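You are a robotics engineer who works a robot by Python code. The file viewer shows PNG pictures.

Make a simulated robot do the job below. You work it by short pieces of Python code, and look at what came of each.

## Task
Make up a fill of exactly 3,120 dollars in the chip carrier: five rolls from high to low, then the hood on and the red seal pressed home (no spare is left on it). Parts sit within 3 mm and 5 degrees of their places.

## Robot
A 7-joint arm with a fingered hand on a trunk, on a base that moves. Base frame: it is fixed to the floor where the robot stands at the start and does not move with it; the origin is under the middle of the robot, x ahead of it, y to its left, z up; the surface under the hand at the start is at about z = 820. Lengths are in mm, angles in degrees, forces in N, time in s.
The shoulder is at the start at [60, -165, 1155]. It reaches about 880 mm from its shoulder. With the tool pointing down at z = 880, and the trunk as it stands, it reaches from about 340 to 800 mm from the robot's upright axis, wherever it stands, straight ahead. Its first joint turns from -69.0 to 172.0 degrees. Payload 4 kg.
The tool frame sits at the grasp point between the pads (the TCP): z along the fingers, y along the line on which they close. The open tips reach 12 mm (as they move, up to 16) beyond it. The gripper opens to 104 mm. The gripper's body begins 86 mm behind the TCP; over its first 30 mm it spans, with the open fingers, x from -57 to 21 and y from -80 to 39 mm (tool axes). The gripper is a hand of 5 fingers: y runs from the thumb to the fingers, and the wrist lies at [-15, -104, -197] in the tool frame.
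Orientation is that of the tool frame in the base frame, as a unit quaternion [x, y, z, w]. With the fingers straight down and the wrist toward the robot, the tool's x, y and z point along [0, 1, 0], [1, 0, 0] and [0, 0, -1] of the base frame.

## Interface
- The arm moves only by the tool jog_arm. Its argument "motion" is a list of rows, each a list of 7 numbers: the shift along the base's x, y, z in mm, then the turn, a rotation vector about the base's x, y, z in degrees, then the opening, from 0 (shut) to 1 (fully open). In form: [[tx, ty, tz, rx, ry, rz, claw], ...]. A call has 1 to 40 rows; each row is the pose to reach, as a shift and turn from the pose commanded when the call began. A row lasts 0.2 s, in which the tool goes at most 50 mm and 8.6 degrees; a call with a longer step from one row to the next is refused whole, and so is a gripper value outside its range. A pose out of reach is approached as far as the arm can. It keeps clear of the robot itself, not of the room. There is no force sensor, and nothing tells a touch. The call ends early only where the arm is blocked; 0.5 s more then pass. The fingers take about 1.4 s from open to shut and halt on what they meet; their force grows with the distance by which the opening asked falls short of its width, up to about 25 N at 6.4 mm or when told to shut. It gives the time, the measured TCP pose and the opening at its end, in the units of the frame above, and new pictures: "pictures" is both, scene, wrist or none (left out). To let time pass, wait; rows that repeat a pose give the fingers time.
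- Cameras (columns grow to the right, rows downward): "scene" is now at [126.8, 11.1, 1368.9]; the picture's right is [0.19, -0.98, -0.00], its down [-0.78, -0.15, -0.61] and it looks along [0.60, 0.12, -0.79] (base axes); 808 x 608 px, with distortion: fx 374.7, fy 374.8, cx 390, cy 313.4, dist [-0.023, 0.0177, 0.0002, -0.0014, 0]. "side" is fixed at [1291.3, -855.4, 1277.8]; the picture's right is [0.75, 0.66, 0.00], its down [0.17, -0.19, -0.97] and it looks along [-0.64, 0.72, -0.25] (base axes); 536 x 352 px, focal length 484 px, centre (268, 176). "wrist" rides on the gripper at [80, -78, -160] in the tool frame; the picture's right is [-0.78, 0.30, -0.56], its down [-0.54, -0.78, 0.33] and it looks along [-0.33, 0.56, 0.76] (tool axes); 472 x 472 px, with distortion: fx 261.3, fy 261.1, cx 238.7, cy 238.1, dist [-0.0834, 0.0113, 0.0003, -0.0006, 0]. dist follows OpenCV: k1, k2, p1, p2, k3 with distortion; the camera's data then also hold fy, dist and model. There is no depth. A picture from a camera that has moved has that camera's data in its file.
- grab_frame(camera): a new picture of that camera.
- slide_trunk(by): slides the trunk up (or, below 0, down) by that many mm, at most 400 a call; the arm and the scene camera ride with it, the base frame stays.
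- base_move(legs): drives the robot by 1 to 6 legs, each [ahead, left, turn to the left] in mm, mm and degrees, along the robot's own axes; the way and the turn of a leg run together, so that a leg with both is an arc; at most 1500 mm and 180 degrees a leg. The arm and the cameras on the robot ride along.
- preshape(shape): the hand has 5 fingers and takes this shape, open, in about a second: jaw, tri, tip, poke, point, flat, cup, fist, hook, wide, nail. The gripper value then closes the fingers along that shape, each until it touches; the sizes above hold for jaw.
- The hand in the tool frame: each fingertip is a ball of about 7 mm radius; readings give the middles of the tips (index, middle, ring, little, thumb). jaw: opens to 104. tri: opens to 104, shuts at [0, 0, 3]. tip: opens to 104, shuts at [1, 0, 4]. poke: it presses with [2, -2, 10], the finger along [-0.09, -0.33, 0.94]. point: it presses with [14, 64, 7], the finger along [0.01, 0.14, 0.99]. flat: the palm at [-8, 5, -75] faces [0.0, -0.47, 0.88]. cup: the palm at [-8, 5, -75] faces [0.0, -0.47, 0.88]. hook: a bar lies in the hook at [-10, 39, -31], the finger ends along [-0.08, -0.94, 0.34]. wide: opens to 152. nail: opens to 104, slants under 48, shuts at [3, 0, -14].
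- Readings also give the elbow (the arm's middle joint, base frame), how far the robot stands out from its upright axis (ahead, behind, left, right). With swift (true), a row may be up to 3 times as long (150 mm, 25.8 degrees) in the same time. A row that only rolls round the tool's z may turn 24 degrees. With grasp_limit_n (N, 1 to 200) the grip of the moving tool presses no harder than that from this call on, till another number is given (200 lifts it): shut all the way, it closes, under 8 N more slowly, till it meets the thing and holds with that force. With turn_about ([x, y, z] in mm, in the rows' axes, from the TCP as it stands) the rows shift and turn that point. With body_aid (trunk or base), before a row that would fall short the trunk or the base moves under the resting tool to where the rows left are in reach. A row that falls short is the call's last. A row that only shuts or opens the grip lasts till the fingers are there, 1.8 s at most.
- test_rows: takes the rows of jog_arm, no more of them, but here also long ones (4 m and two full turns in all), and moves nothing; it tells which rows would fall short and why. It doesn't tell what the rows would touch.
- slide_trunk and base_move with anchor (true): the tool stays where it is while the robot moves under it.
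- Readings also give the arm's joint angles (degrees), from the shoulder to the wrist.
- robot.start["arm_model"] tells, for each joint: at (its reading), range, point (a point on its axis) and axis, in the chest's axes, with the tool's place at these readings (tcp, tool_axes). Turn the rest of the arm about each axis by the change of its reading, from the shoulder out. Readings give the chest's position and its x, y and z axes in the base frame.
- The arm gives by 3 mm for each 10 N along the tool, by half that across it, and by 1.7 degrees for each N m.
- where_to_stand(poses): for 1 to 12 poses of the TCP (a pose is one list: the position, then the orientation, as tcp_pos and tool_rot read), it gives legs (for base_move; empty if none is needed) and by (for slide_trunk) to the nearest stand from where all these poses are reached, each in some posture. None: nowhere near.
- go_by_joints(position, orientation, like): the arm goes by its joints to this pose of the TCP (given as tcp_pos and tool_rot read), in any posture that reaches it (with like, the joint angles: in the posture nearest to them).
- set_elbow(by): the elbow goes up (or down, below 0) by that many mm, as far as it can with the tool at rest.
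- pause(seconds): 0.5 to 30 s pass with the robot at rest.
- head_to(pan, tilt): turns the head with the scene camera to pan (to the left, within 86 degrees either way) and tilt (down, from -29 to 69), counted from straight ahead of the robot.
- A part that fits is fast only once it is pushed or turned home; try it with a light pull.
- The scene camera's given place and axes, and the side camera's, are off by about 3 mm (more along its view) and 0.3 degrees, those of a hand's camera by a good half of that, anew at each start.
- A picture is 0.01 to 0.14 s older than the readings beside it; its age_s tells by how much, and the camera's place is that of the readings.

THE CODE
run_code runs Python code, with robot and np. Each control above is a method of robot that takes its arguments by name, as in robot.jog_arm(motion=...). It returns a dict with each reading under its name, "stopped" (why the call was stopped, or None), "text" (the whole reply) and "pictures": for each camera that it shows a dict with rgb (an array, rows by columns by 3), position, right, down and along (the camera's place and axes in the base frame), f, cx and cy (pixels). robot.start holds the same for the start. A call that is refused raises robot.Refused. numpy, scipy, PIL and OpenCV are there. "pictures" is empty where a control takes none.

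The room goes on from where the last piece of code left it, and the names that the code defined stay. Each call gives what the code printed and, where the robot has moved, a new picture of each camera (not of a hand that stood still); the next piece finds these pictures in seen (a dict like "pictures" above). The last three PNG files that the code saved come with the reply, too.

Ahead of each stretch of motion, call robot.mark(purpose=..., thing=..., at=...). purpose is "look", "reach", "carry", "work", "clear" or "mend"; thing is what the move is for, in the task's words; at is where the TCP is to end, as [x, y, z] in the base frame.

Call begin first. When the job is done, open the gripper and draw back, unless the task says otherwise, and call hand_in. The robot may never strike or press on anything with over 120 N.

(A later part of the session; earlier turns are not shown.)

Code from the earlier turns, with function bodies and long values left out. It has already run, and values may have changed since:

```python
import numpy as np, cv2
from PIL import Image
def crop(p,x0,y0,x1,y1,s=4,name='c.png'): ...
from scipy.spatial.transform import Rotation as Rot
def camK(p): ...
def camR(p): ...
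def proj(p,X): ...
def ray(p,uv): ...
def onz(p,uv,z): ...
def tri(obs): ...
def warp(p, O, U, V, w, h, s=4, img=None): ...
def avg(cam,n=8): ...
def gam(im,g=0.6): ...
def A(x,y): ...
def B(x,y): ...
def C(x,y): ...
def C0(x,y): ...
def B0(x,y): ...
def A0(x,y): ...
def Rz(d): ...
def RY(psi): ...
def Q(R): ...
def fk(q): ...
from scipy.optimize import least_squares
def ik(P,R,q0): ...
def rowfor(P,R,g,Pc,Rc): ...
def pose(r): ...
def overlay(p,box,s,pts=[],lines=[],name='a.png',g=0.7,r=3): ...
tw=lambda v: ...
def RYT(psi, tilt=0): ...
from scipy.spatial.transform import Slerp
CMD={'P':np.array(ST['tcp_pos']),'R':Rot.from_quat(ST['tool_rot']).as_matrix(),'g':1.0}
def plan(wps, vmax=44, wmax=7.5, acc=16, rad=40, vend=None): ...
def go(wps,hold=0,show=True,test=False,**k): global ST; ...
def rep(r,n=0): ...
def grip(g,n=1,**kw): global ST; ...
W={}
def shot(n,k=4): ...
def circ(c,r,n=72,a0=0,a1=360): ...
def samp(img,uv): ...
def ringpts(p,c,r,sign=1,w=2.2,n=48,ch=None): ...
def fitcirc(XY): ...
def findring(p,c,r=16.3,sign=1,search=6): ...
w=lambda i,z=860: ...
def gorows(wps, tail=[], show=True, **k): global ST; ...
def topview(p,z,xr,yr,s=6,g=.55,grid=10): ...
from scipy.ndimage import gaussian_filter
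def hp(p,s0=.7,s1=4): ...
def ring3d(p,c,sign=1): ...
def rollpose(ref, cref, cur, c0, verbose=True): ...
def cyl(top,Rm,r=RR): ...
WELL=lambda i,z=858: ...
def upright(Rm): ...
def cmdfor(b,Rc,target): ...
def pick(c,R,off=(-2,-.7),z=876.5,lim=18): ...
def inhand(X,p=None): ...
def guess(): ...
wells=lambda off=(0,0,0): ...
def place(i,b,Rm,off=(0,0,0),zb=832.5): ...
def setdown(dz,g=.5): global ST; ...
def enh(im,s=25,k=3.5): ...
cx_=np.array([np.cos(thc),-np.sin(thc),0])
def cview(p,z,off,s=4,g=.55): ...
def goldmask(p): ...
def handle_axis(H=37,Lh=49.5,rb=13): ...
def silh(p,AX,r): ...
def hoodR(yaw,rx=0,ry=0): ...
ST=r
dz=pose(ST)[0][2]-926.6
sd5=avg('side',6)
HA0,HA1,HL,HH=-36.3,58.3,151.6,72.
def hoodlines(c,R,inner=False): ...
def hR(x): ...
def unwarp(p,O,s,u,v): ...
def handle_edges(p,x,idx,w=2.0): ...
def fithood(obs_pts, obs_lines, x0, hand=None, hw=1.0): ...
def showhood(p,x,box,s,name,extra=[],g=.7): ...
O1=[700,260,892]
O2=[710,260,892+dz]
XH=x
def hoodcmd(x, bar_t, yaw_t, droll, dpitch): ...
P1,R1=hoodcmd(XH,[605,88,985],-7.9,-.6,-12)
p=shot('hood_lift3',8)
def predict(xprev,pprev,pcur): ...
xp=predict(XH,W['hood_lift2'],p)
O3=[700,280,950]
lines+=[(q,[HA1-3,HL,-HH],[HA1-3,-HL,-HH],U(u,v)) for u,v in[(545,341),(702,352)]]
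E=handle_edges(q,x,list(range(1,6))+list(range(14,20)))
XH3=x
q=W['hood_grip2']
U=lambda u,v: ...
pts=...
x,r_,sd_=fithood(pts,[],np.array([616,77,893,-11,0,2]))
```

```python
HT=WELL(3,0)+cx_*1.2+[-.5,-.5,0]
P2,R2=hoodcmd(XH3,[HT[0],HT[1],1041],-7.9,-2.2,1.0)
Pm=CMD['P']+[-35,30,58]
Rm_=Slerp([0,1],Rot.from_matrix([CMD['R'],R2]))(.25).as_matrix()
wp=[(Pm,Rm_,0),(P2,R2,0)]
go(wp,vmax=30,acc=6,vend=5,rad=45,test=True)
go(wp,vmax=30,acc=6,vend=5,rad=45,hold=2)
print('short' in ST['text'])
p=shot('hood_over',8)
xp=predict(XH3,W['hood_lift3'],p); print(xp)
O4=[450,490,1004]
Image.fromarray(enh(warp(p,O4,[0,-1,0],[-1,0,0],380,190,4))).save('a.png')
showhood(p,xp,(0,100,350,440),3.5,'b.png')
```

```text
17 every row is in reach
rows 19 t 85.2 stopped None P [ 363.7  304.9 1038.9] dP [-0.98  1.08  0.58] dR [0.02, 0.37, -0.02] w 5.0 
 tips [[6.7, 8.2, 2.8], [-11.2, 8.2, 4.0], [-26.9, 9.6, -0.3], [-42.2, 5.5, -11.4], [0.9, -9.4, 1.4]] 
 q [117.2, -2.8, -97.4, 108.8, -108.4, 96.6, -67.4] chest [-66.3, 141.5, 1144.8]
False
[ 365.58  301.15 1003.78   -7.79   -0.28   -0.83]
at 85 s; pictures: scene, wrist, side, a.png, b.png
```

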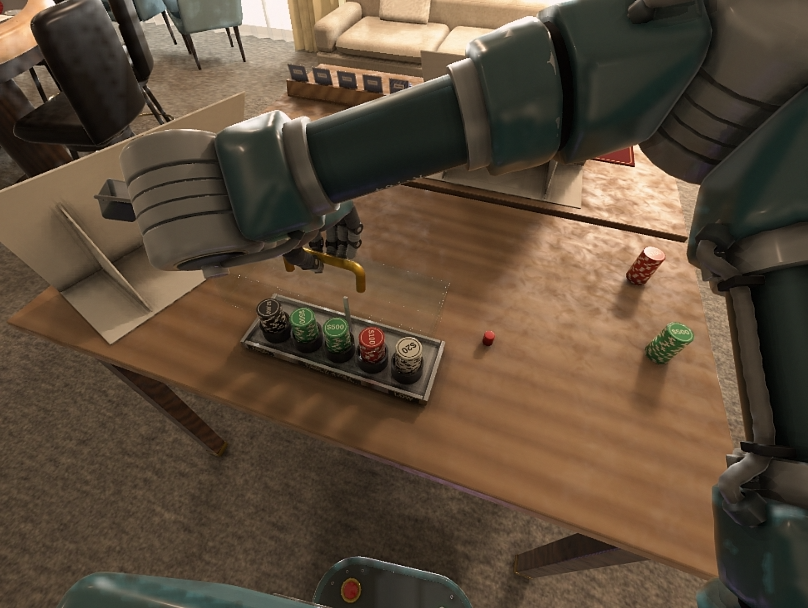

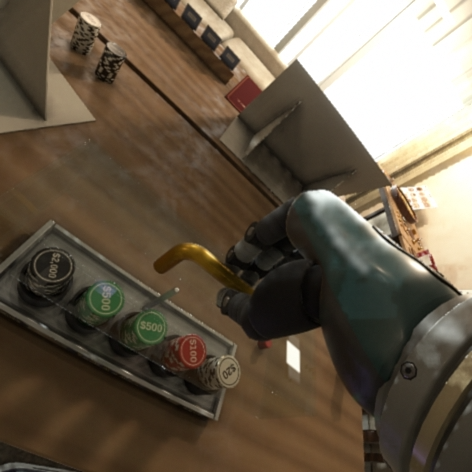

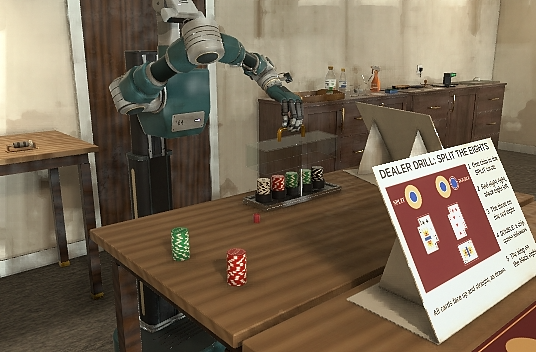

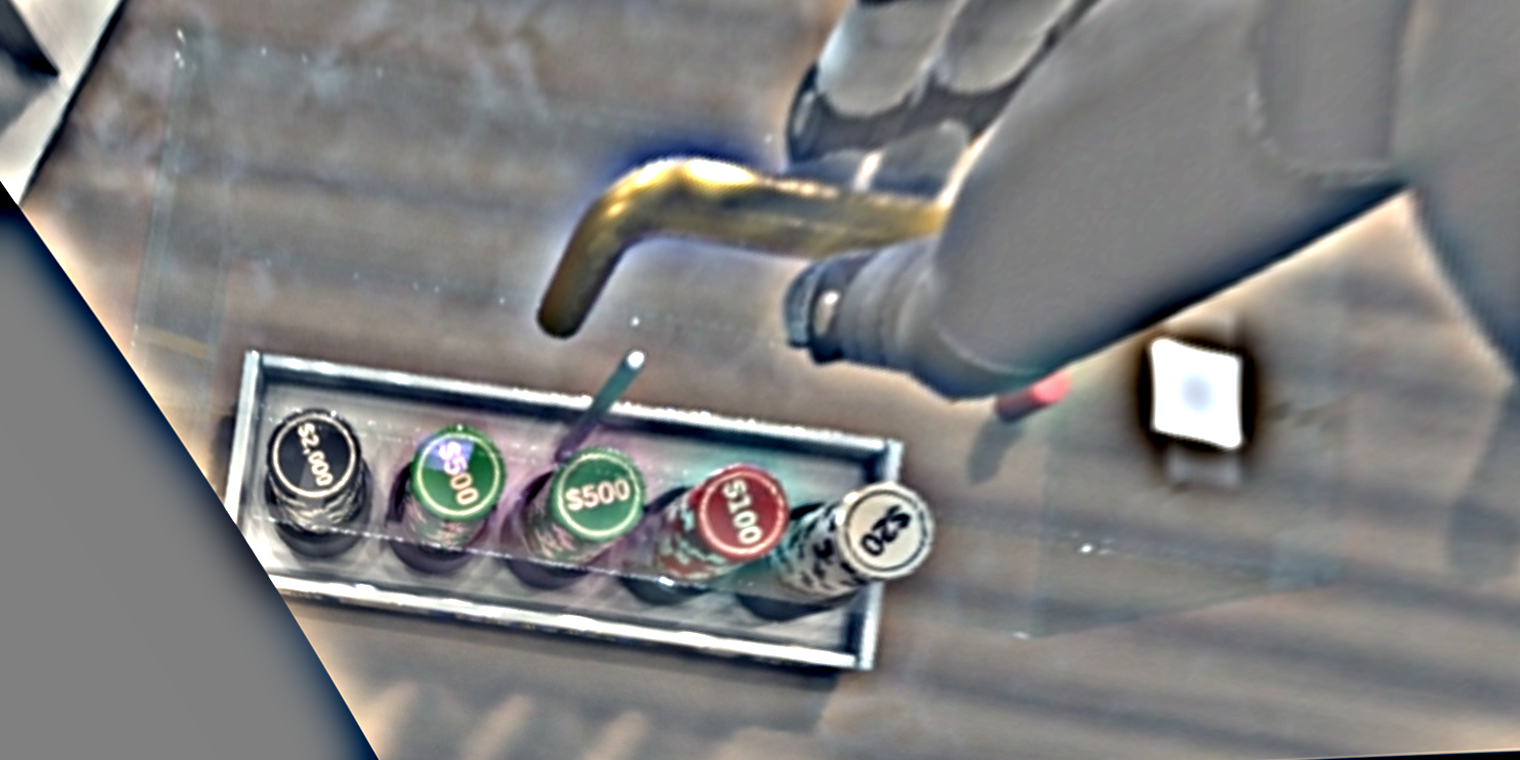

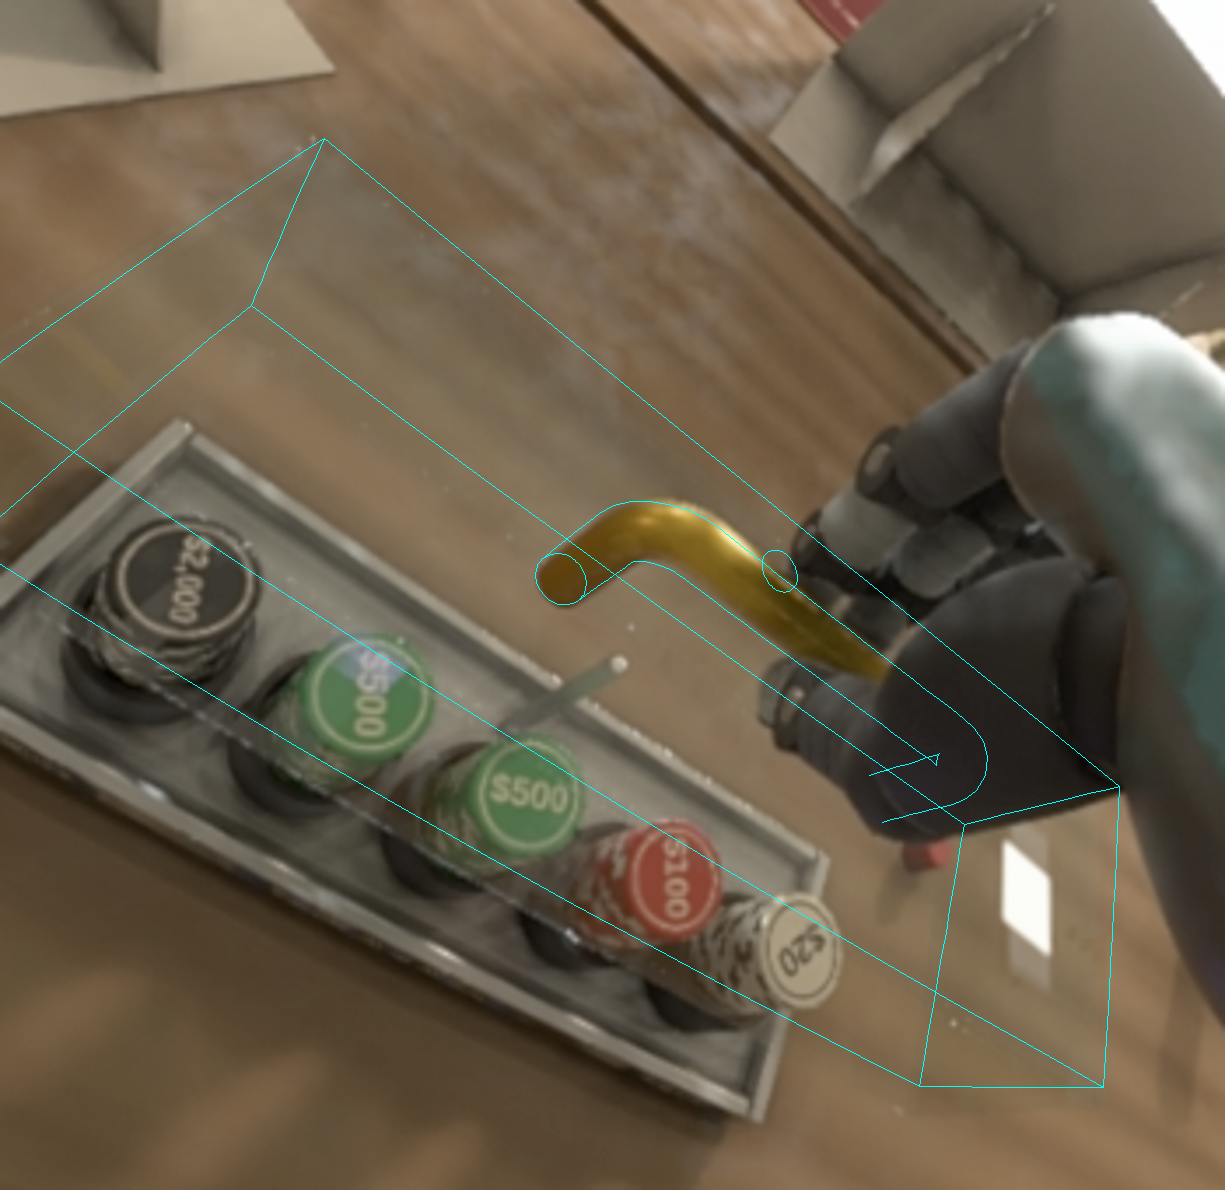

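```python
q=p; U=lambda u,v: unwarp(q,O4,4,u,v)
pts=[(q,[HA1,HL,0],U(178,27)),(q,[HA1-3,HL-3,-HH],U(238,259)),(q,[HA0,-HL,-HH],U(1028,637)),(q,[0,49.5,0],U(559,317))]
lines=[(q,[HA0,HL,-HH],[HA0,-HL,-HH],U(u,v)) for u,v in[(280,522),(390,540),(667,581)]]+[(q,[HA1-1,HL,0],[HA1-1,-HL,0],U(u,v)) for u,v in[(263,46),(380,72)]]
lines+=[(q,[HA0,HL,0],[HA1,HL,0],U(u,v)) for u,v in[(152,220),(136,320)]]+[(q,[HA0,HL,-2],[HA0,-HL,-2],U(u,v)) for u,v in[(462,428),(1087,548)]]
lines+=[(q,[HA1-3,HL,-HH],[HA1-3,-HL,-HH],U(u,v)) for u,v in[(503,300),(635,321)]]
x,r_,sd_=fithood(pts,lines,xp); print(x,r_,sd_)
E=handle_edges(q,x,list(range(1,6))+list(range(14,20))); print(len(E))
x,r_,sd_=fithood(pts,lines,x,(q,E),.7); print(x,r_,sd_)
XH4=x; print('bar in hand',inhand(x[:3]+hR(x)@[0,0,37]))
for i in (1,2,3,4,5): print(ring3d(q,WELL(i,898),sign=-1 if i==5 else 1)[1]-WELL(i,898))
showhood(q,x,(0,120,350,440),3.5,'a.png')
sc5=avg('scene',6); sd5=avg('side',6)
showhood(sc5,np.r_[x[:3]+[0,-1.5,0],x[3:]],(200,230,470,410),5,'b.png')
showhood(sd5,np.r_[x[:3]+[-1,-2,2],x[3:]],(235,110,355,215),10,'c.png')
```

```text
[ 362.89  302.06 1004.15   -8.19    1.37    3.27    0.  ] [ 1.56  1.59 -1.6  -1.52  0.54 -0.08 -0.39 -0.3   0.    0.43  0.   -0.01  1.2  -0.17  0.03 -6.82  0.12 -0.28 -0.35  0.  ] [0.43 0.32 0.57 0.16 0.26 0.33 1.  ]
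21
[ 362.7   301.89 1004.26   -8.13    1.47    3.18   -0.95] [ 1.63  1.5  -1.62 -1.63  0.48 -0.13 -0.19 -0.03 -0.1   0.34 -0.04  0.08  1.27 -0.23 -0.08 -7.03  0.   -0.23 -0.31 -0.08 -0.1  -0.12 -0.14 -0.16
  0.27  0.3  -0.12  0.38  0.31 -0.29 -0.15 -0.22 -0.29 -0.29  0.11  0.25  0.11  0.05  0.2   0.14 -0.48] [0.31 0.19 0.51 0.14 0.2  0.21 0.12]
bar in hand [-4.33  1.55 -1.69]
[-1.14 -0.62  0.  ]
[-0.79 -1.62  0.  ]
[-1.02 -1.05  0.  ]
[-0.3  -1.73  0.  ]
[ 0.07 -2.19  0.  ]
at 85 s; pictures: a.png, b.png, c.png
```

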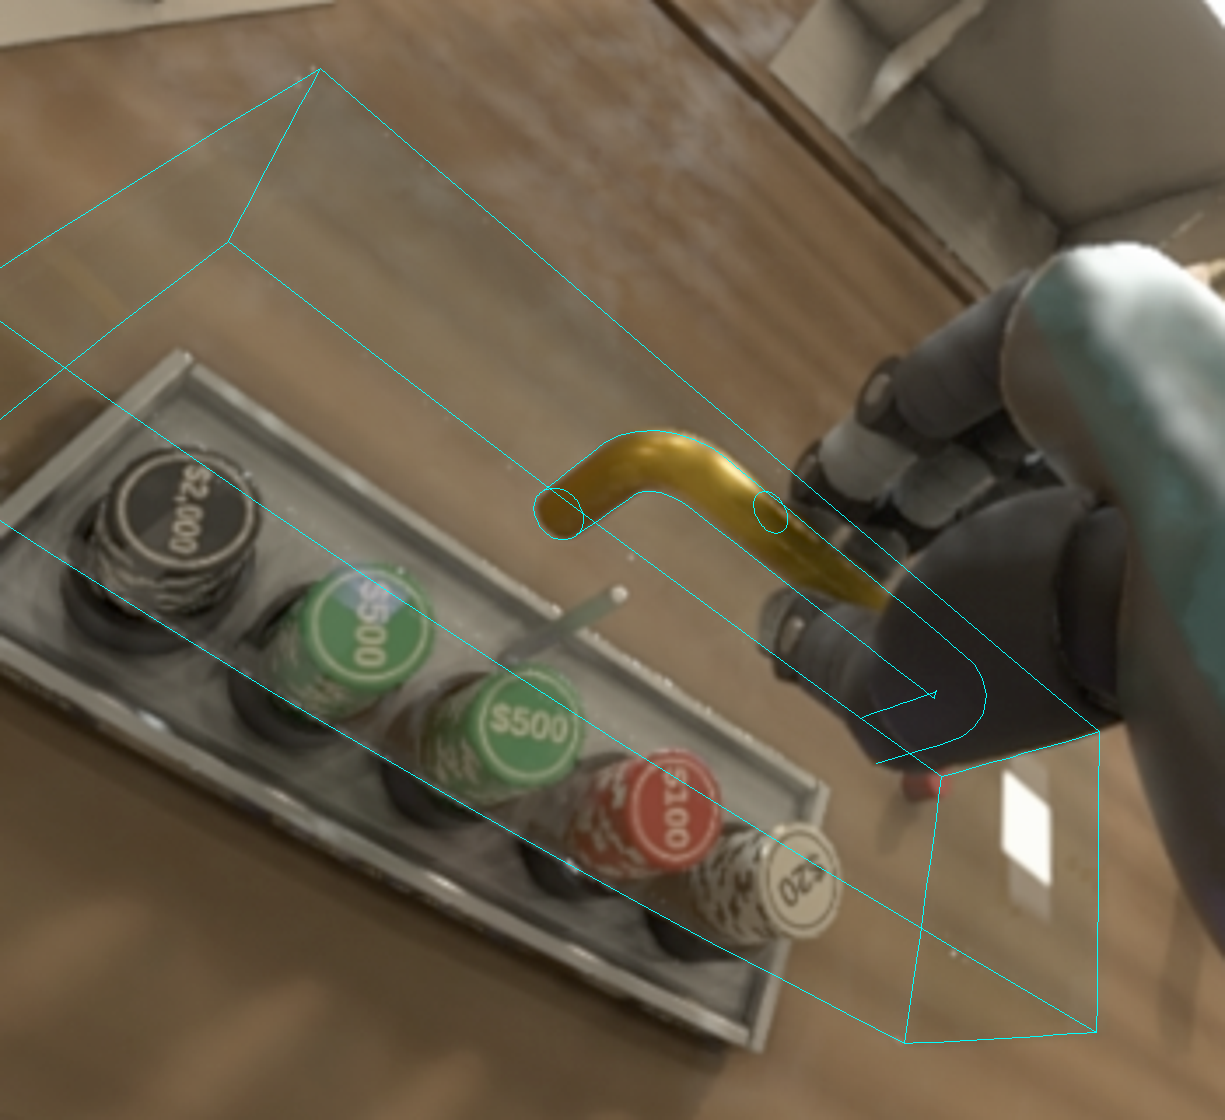

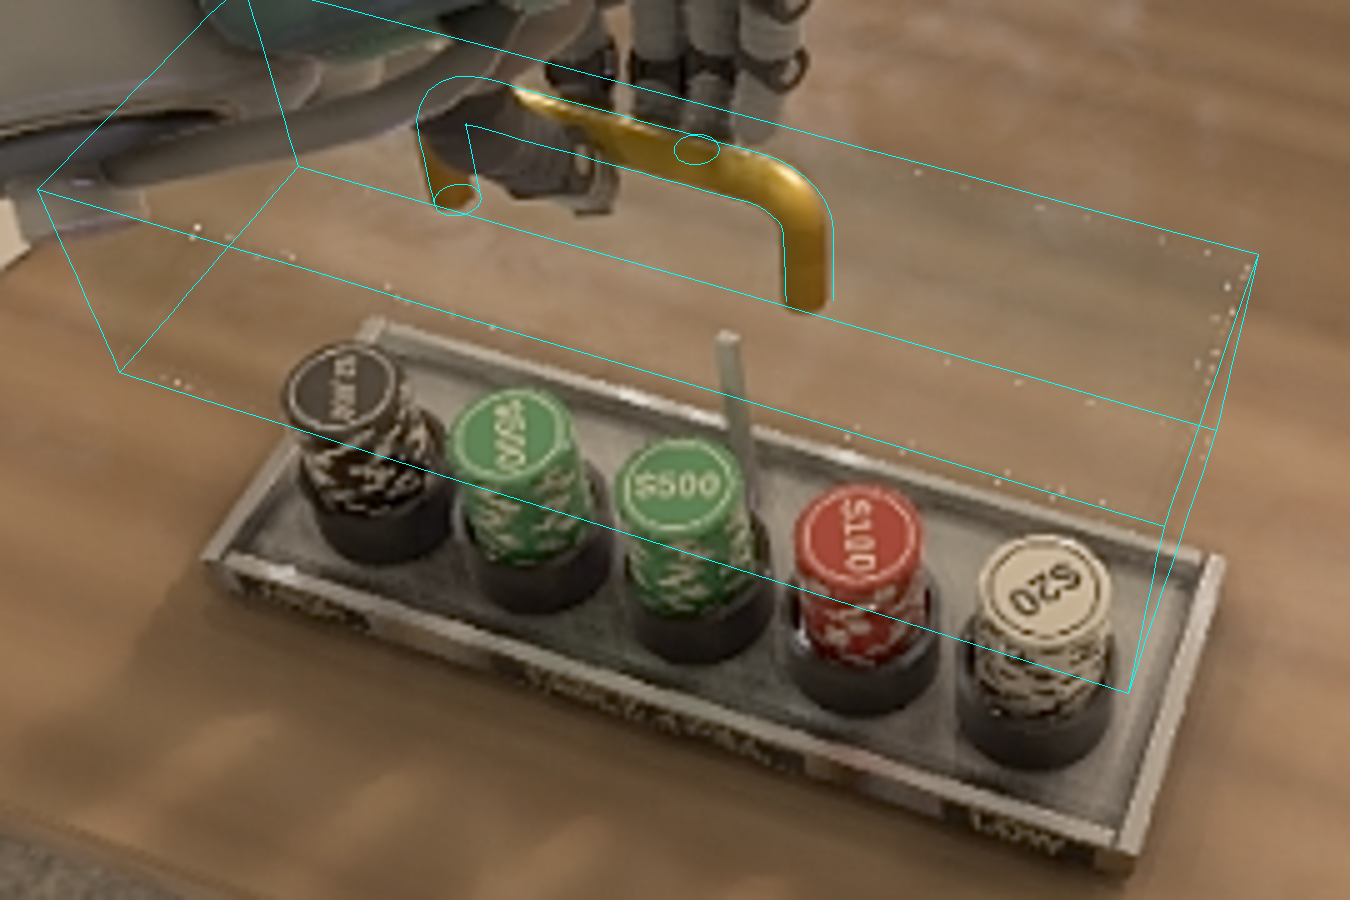

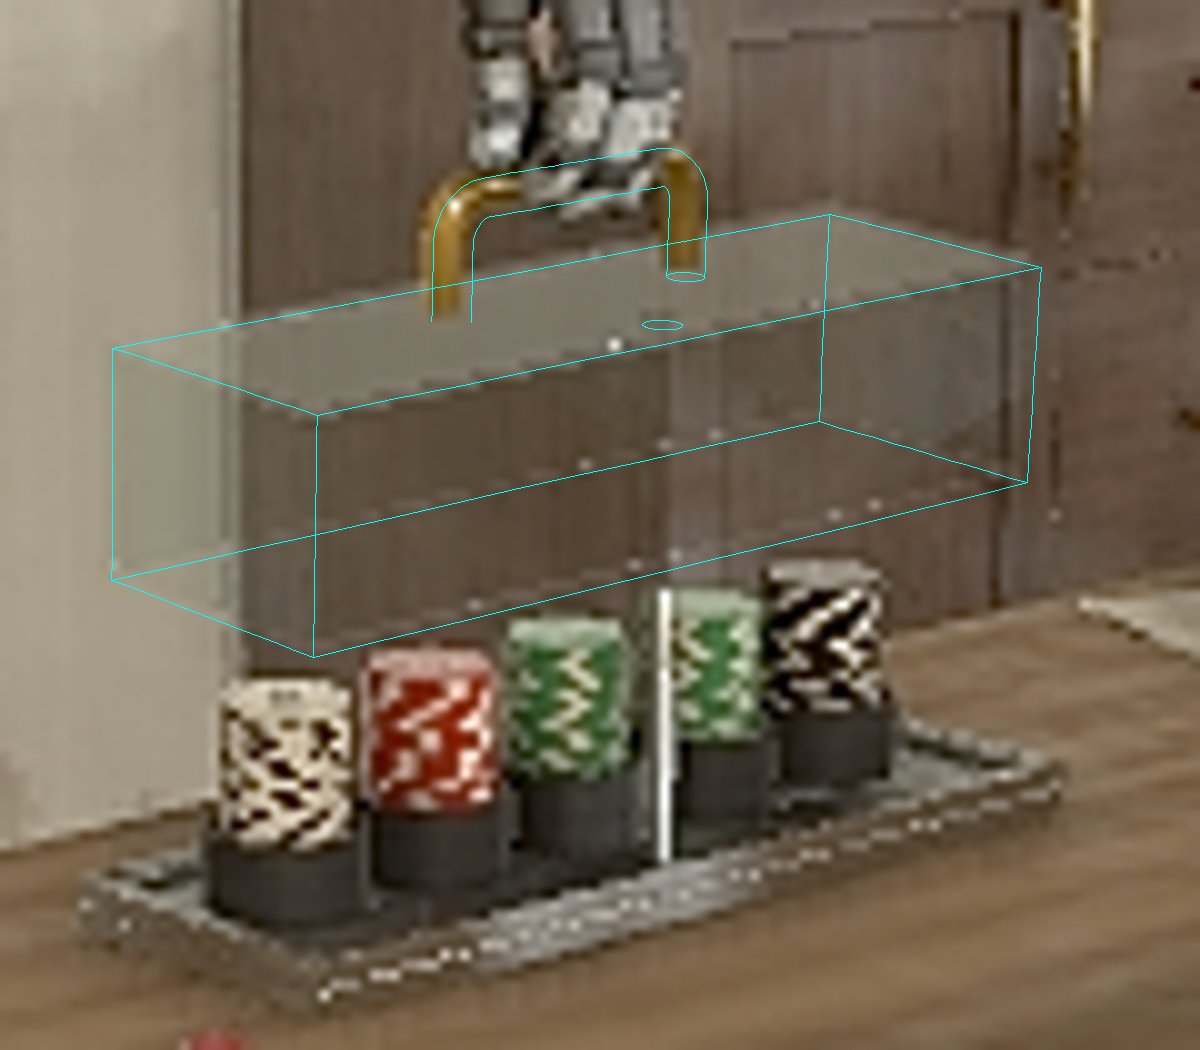

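```python
def dots(p,O,s,h,w,k=3.5,name=None):
    im=enh(warp(p,O,[0,-1,0],[-1,0,0],w,h,s)); return im
# zoomed views in the hood's own frame for the standing pictures: top plane and bottom plane
def hview(p,x,z,s=4,a=(-50,72),l=(-165,165),k=4):
    R=hR(x); O=x[:3]+R@[a[1],l[1],z]
    im=enh(warp(p,O,-R[:,1],-R[:,0],l[1]-l[0],a[1]-a[0],s),k=k).copy()
    for aa in (HA0,HA1):
        for ll in np.arange(-160,161,20): cv2.circle(im,(int((l[1]-ll)*s),int((a[1]-aa)*s)),1,(255,0,0),-1)
    for ll in (HL,-HL):
        for aa in np.arange(-40,61,10): cv2.circle(im,(int((l[1]-ll)*s),int((a[1]-aa)*s)),1,(255,0,0),-1)
    for c_ in ([0,49.5],[0,-49.5],[41,0]): cv2.circle(im,(int((l[1]-c_[1])*s),int((a[1]-c_[0])*s)),int(6*s),(255,0,0),1)
    return im
xs=np.array([616.4,77.6,892,-7.5,0,0.])
Image.fromarray(np.vstack([hview(W['hood_hover'],xs,0),hview(W['hood_hover'],xs,-72),hview(W['r1_hover'],xs+[-1,-1.8,0,0,0,0],-72)])).save('a.png')
Image.fromarray(np.vstack([hview(p,XH4,0,k=6),hview(p,XH4,-72,k=6)])).save('b.png')
```

```text
at 85 s; pictures: a.png, b.png
```

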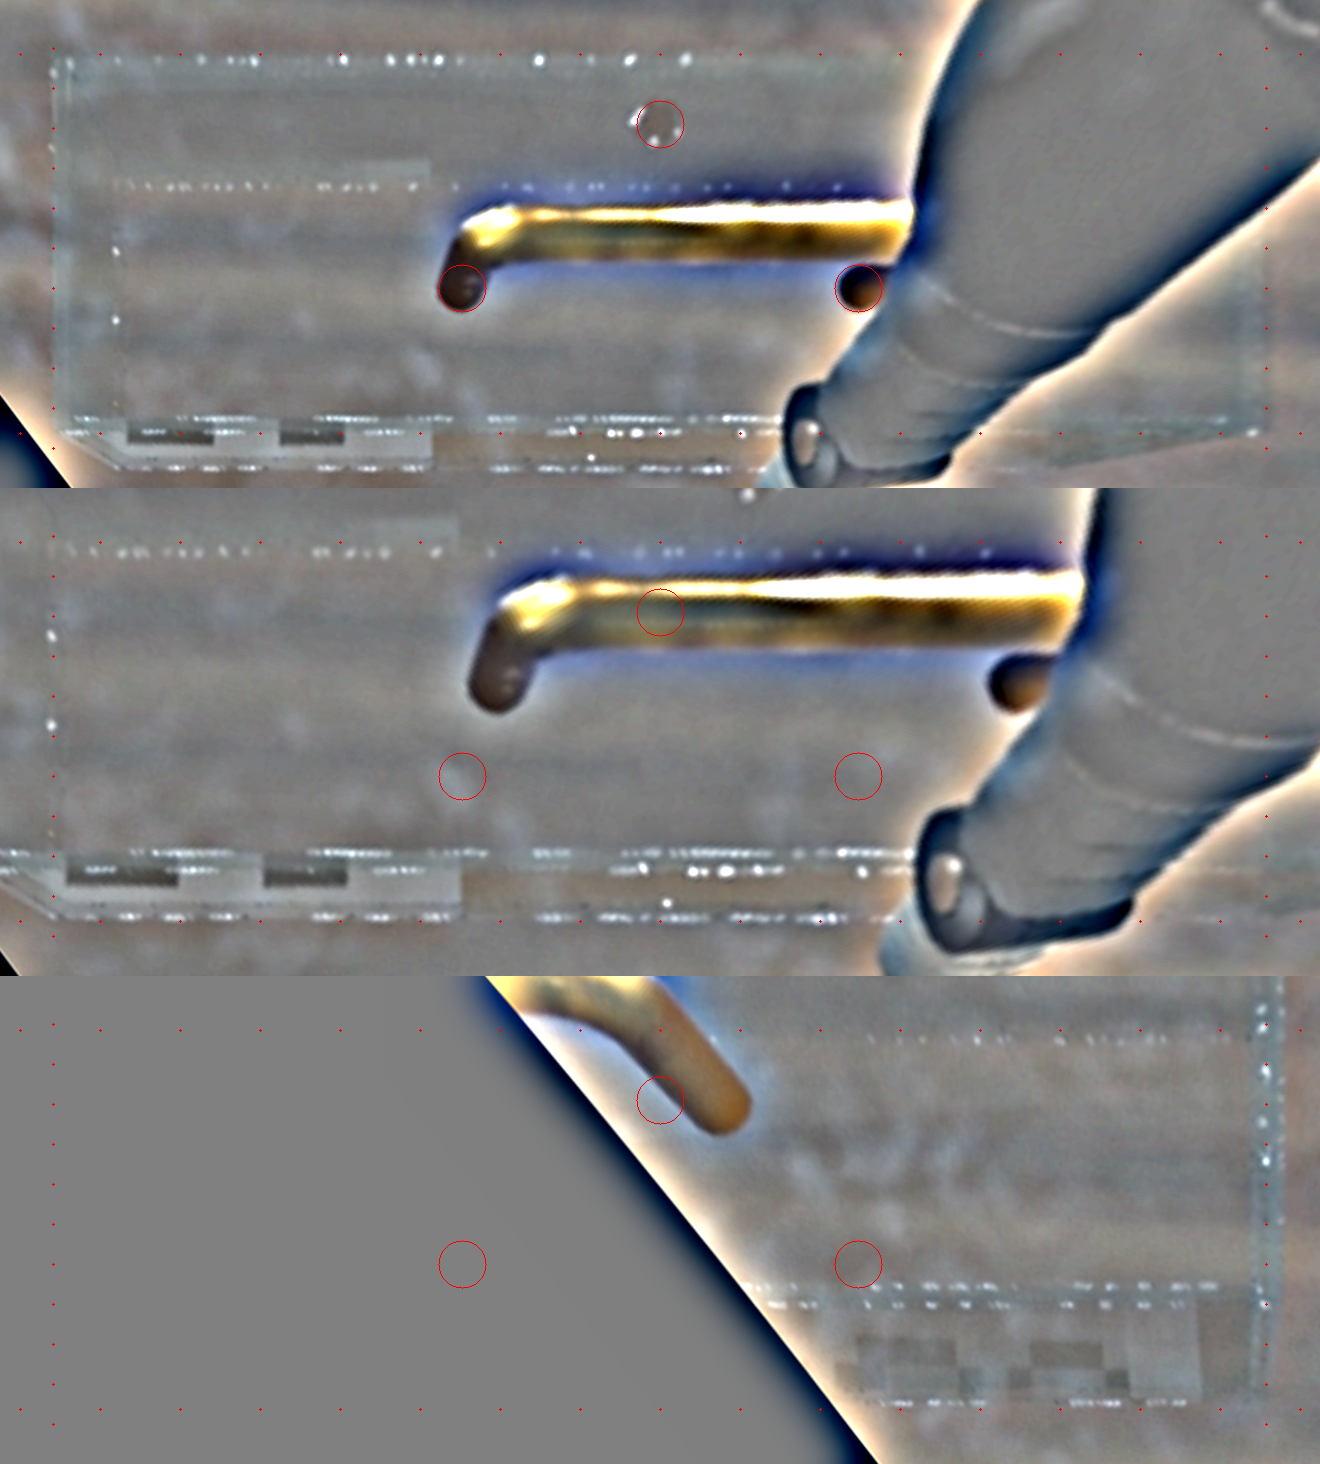

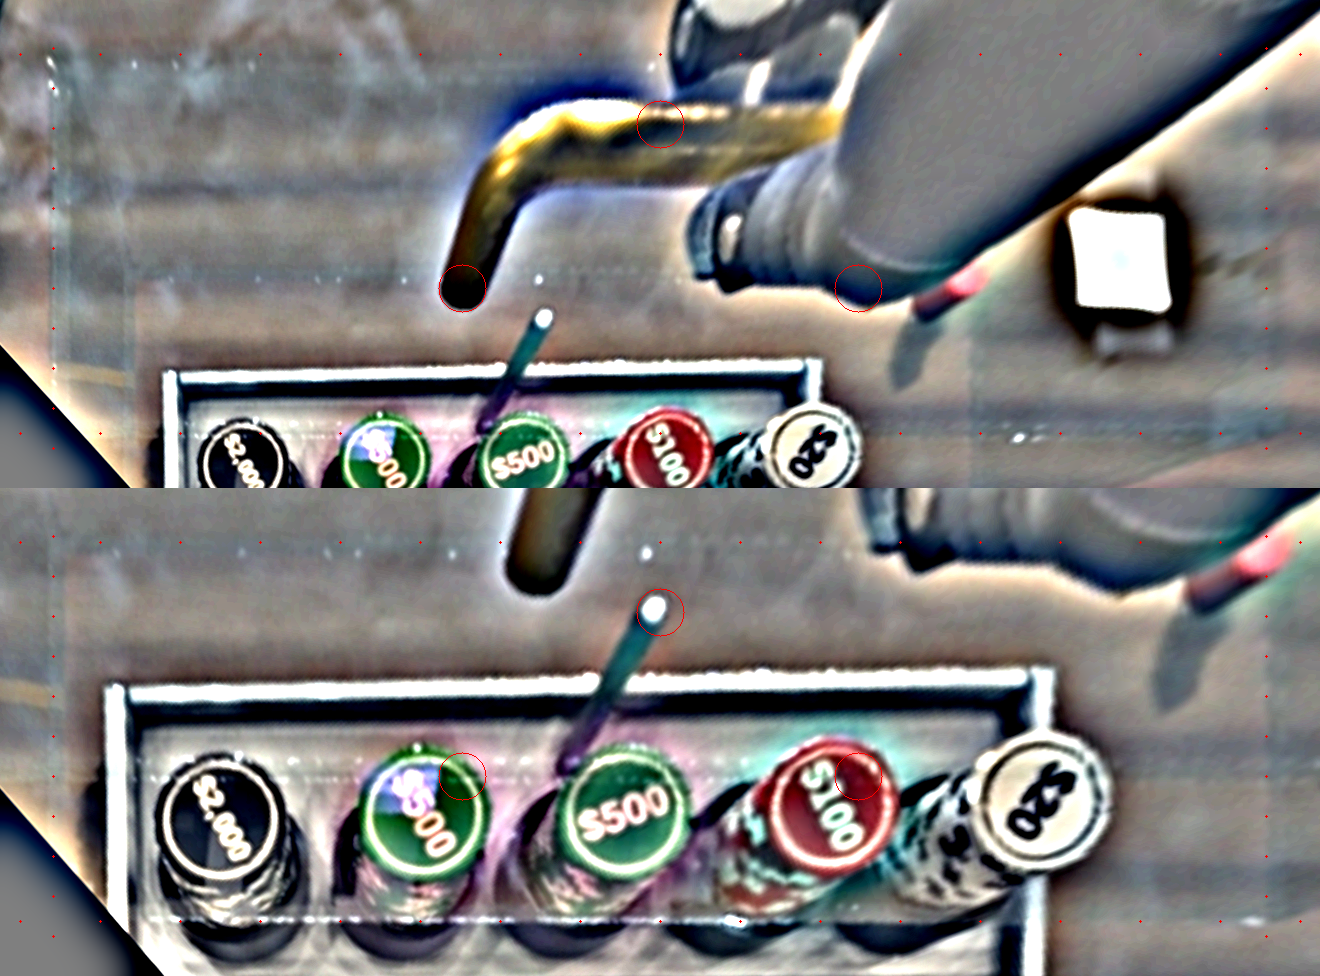

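```python
HH=70.
LN={'ft':(58.7,-3),'ni':(-32.,-3),'no':(-35.7,-3),'fb':(55.1,-70),'nb':(-35.6,-70)}
def HU(p,x,z,u,v,s=4): return proj(p,x[:3]+hR(x)@[72-v/s,165-u/s,z])[0]
def mk(p,x,top,bot):
    pts=[];lines=[]
    for z,picks in ((0,top),(-70,bot)):
        for k,u,v in picks:
            uv=HU(p,x,z,u,v)
            if k in LN: a,zz=LN[k]; lines.append((p,[a,100,zz],[a,-100,zz],uv))
            elif k=='lt': lines.append((p,[0,152,0],[40,152,0],uv))
            elif k=='lb': lines.append((p,[0,148.7,-70],[40,148.7,-70],uv))
            elif k=='rb': lines.append((p,[0,-151.6,-70],[40,-151.6,-70],uv))
            elif k=='rt': lines.append((p,[0,-151.6,0],[40,-151.6,0],uv))
            elif k=='foot': pts.append((p,[0,49.5,0],uv))
    return pts,lines
x72=XH4.copy()
pts=[(p,[0,49.5,0],HU(p,XH4,0,463,288))]; lines=[]
for k,z,u,v in [('ft',0,134,64),('ft',0,257,66),('ft',0,650,66),('no',0,200,437),('no',0,1019,438),('fb',-72,265,65),('fb',-72,452,66),('fb',-72,646,65),('nb',-72,180,432),('nb',-72,735,433),('nb',-72,1250,434)]:
    a,zz=LN[k]; lines.append((p,[a,100,zz],[a,-100,zz],HU(p,XH4,z,u,v)))
lines+=[(p,[0,152,0],[40,152,0],HU(p,XH4,0,u,v)) for u,v in [(52,100),(55,330)]]
lines+=[(p,[0,148.7,-70],[40,148.7,-70],HU(p,XH4,-72,67,110)),(p,[0,-151.6,-70],[40,-151.6,-70],HU(p,XH4,-72,1270,330))]
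x,r_,sd_=fithood(pts,lines,XH4,(p,E),.7); print(x,r_,sd_); XH4=x
coff=np.array([-.3,-1.2,0])
Image.fromarray(cview(p,839,coff)).save('b.png')
HT=WELL(3,0)+cx_*1.2+coff
Pa,Ra=hoodcmd(XH4,[HT[0],HT[1]-1.5,1034],-7.9,-2,-6.3)
Pb,_=hoodcmd(XH4,[HT[0],HT[1]-1.5,972],-7.9,-2,-6.3)
wp=[(Pa,Ra,0),(Pb,Ra,0)]
go(wp,vmax=20,wmax=3.5,acc=12,vend=8,rad=10,test=True)
go(wp,vmax=20,wmax=3.5,acc=12,vend=8,rad=10)
print('short' in ST['text'])
p=shot('hood_mid',8)
xp=predict(XH4,W['hood_over'],p); xp[5]+=2.5; xp[4]+=1.2; xp[:3]+=[-1.6,.7,0]; print(xp)
Image.fromarray(np.vstack([hview(p,xp,0,k=5),hview(p,xp,-70,k=3)])).save('a.png')
```

```text
[ 362.32  301.85 1004.29   -8.26    1.56    3.58   -0.95] [-0.23  0.07 -0.54 -0.28 -0.56  0.21 -0.24  0.06  0.12 -0.18  0.72  0.5   0.28 -0.24  0.96  0.73 -0.48 -0.24 -0.26 -0.28 -0.3  -0.32  0.31  0.31
 -0.12  0.36  0.29 -0.12  0.02 -0.05 -0.13 -0.13  0.07  0.22  0.1   0.05  0.21  0.16 -0.48] [0.4  0.22 0.58 0.17 0.23 0.17 0.12]
7 every row is in reach
rows 7 t 87.0 stopped None P [364.  303.6 969.1] dP [-1.94  0.79  0.26] dR [0.03, 0.39, 0.04] w 5.1 
 tips [[6.7, 8.2, 2.8], [-11.2, 7.9, 3.0], [-27.1, 10.3, 0.3], [-42.2, 5.5, -11.4], [1.6, -7.9, 2.0]] 
 q [99.7, -5.7, -99.4, 111.2, -128.6, 108.9, -65.7] chest [-66.1, 141.8, 1147.6]
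False
[364.62 299.53 934.72  -7.95   0.78  -0.19]
at 87 s; pictures: scene, wrist, side, b.png, a.png
```

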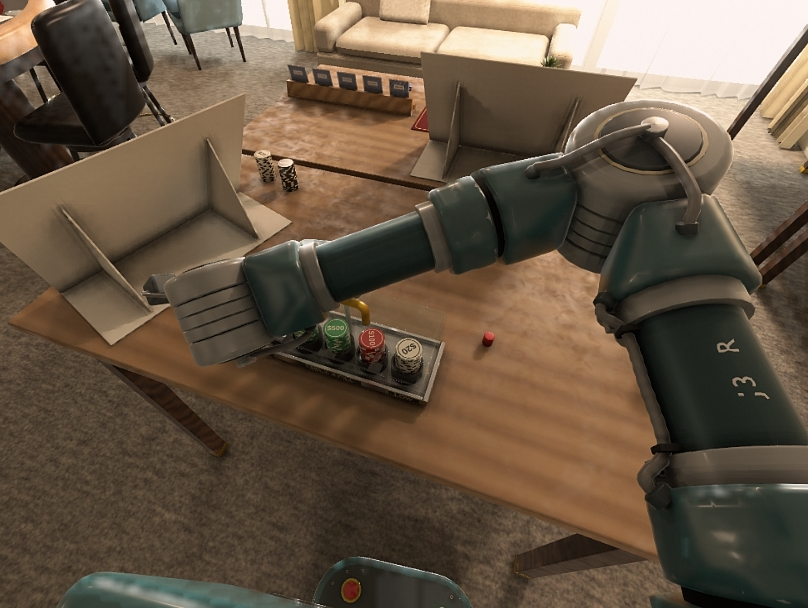

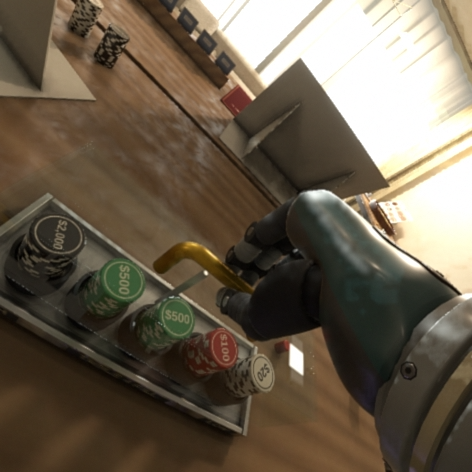

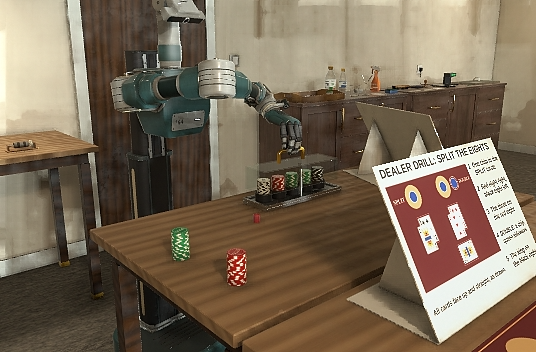

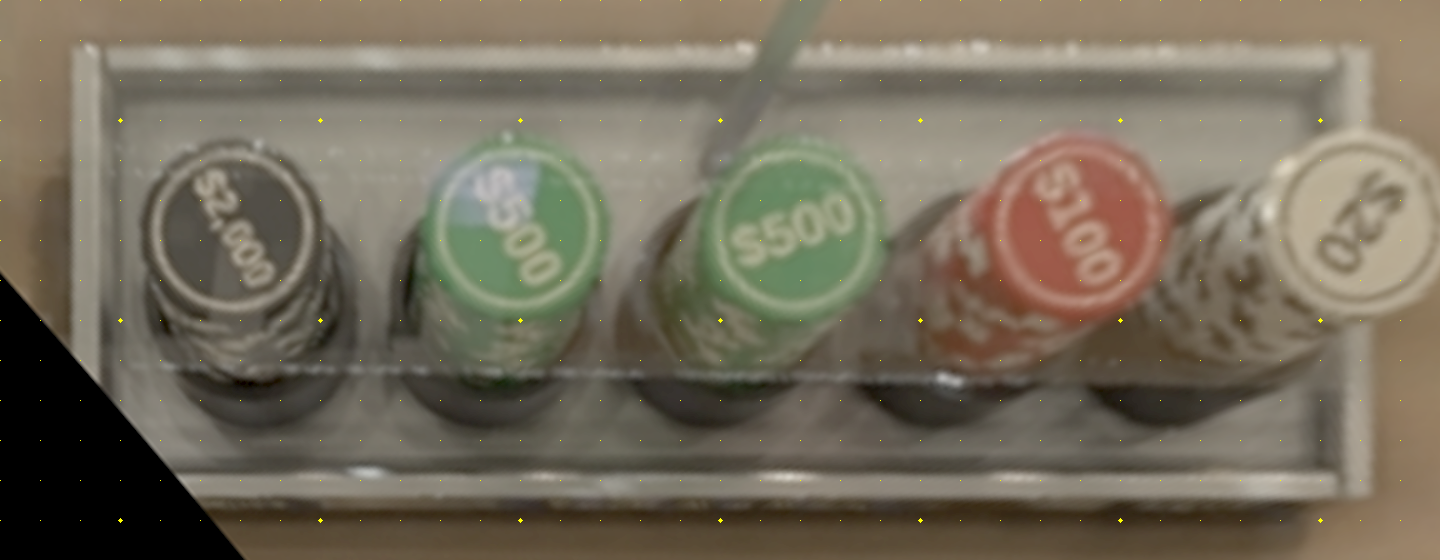

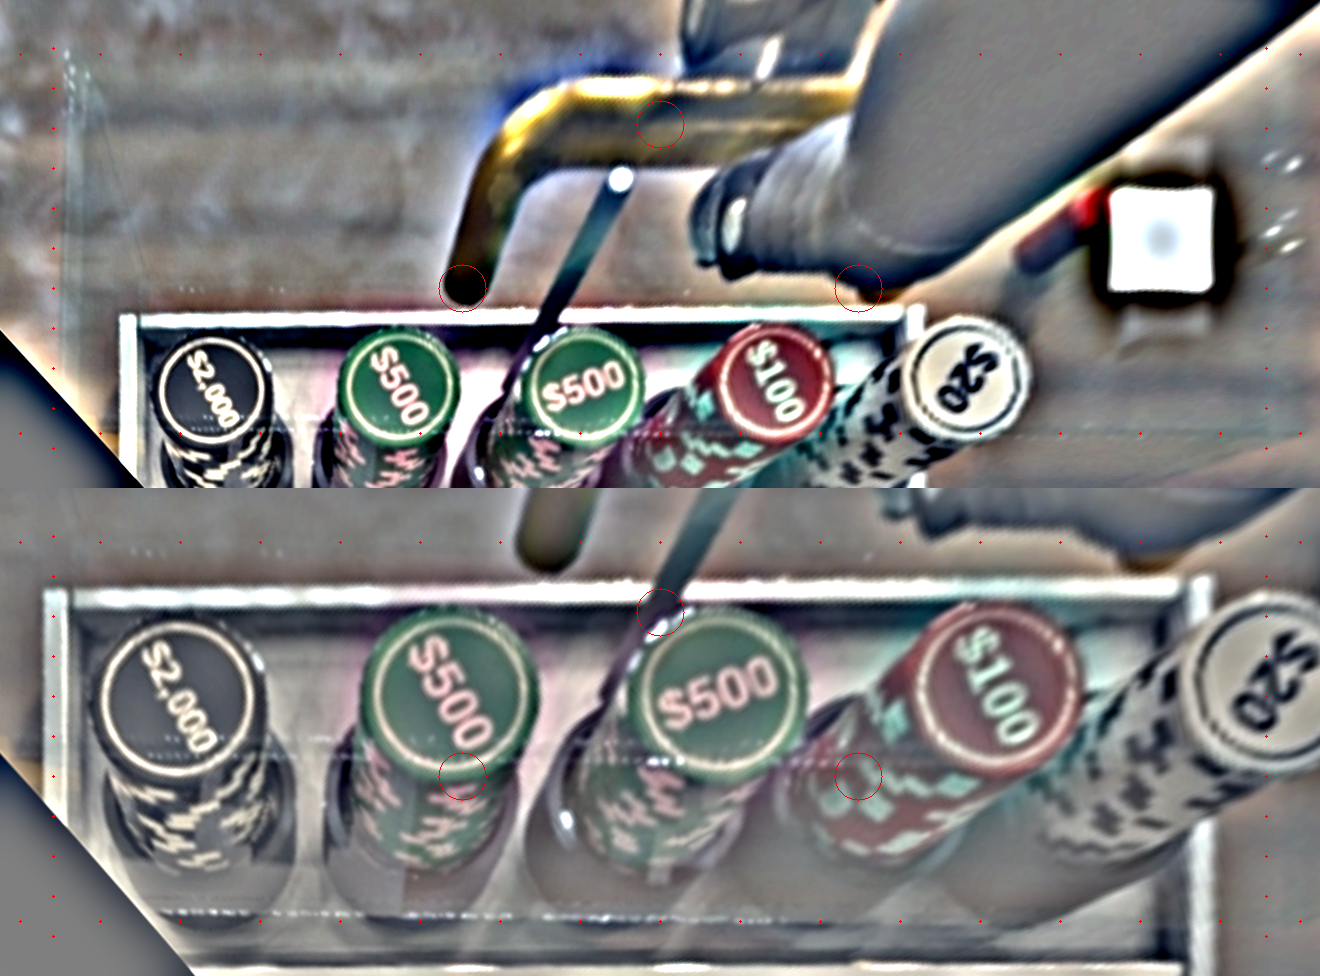

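```python
top_=[('foot',466,284),('lt',63,100),('lt',59,320),('no',160,428),('no',545,433),('no',1075,435),('ni',160,418),('ni',400,421),('rt',1297,160),('rt',1294,243)]
bot_=[('fb',160,64),('fb',275,67),('fb',868,70),('nb',170,425),('nb',450,426),('nb',695,429),('nb',1000,430)]
pts,lines=mk(p,xp,top_,bot_)
x,r_,sd_=fithood(pts,lines,xp); print(x,r_,sd_)
E=handle_edges(p,x,list(range(1,6))+list(range(14,20))); print(len(E))
x,r_,sd_=fithood(pts,lines,x,(p,E),.7); print(x,r_,sd_); XH5=x
print('bar in hand',inhand(x[:3]+hR(x)@[0,0,37]))
for i in (1,2,3,4,5): print(ring3d(p,WELL(i,898),sign=-1 if i==5 else 1)[:2][1]-WELL(i,898))
print('post',onz(p,HU(p,xp,0,620,179),917.5))
Image.fromarray(np.vstack([hview(p,x,0,k=5),hview(p,x,-70,k=3)])).save('a.png')
Image.fromarray(cview(p,839,coff)).save('b.png')
sd5=avg('side',6);sc5=avg('scene',6)
i1=showhood(sd5,np.r_[x[:3]+[-2,-3,2],x[3:]],(235,135,355,215),10,None)
i2=showhood(sc5,np.r_[x[:3]+[0,-1,0],x[3:]],(300,285,460,415),7.5,None,g=.5)
Image.fromarray(np.vstack([np.array(i1),np.array(i2)])).save('c.png')
```

```text
[364.95 298.41 935.39  -8.87  -0.34   0.14   0.  ] [ 0.   -0.05 -0.04 -0.04 -1.06 -0.06 -0.16  0.29  0.9   0.19 -0.06 -0.35  0.18  0.61  0.09 -0.22  0.02 -0.28  0.  ] [0.32 0.29 0.42 0.17 0.2  0.22 1.  ]
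21
[365.02 298.53 935.13  -8.92  -0.44   0.04  -0.9 ] [-0.32 -0.05 -0.13 -0.13 -1.21 -0.21 -0.27  0.13  0.74  0.21 -0.01 -0.35  0.18  0.65  0.17 -0.16  0.06 -0.26  0.06  0.06  0.06 -0.09 -0.02  0.26
  0.14  0.15  0.37 -1.37 -0.09  0.03  0.16  0.15 -0.01 -0.15 -0.14  0.   -0.13  0.01  0.01 -0.45] [0.29 0.18 0.34 0.15 0.15 0.18 0.12]
bar in hand [-5.02  2.1  -1.91]
[-0.5  -1.08  0.  ]
[-0.02 -1.88  0.  ]
[-0.31 -1.21  0.  ]
[ 0.37 -1.86  0.  ]
[ 0.63 -2.06  0.  ]
post [[408.68 294.24 917.5 ]]
at 87 s; pictures: a.png, b.png, c.png
```

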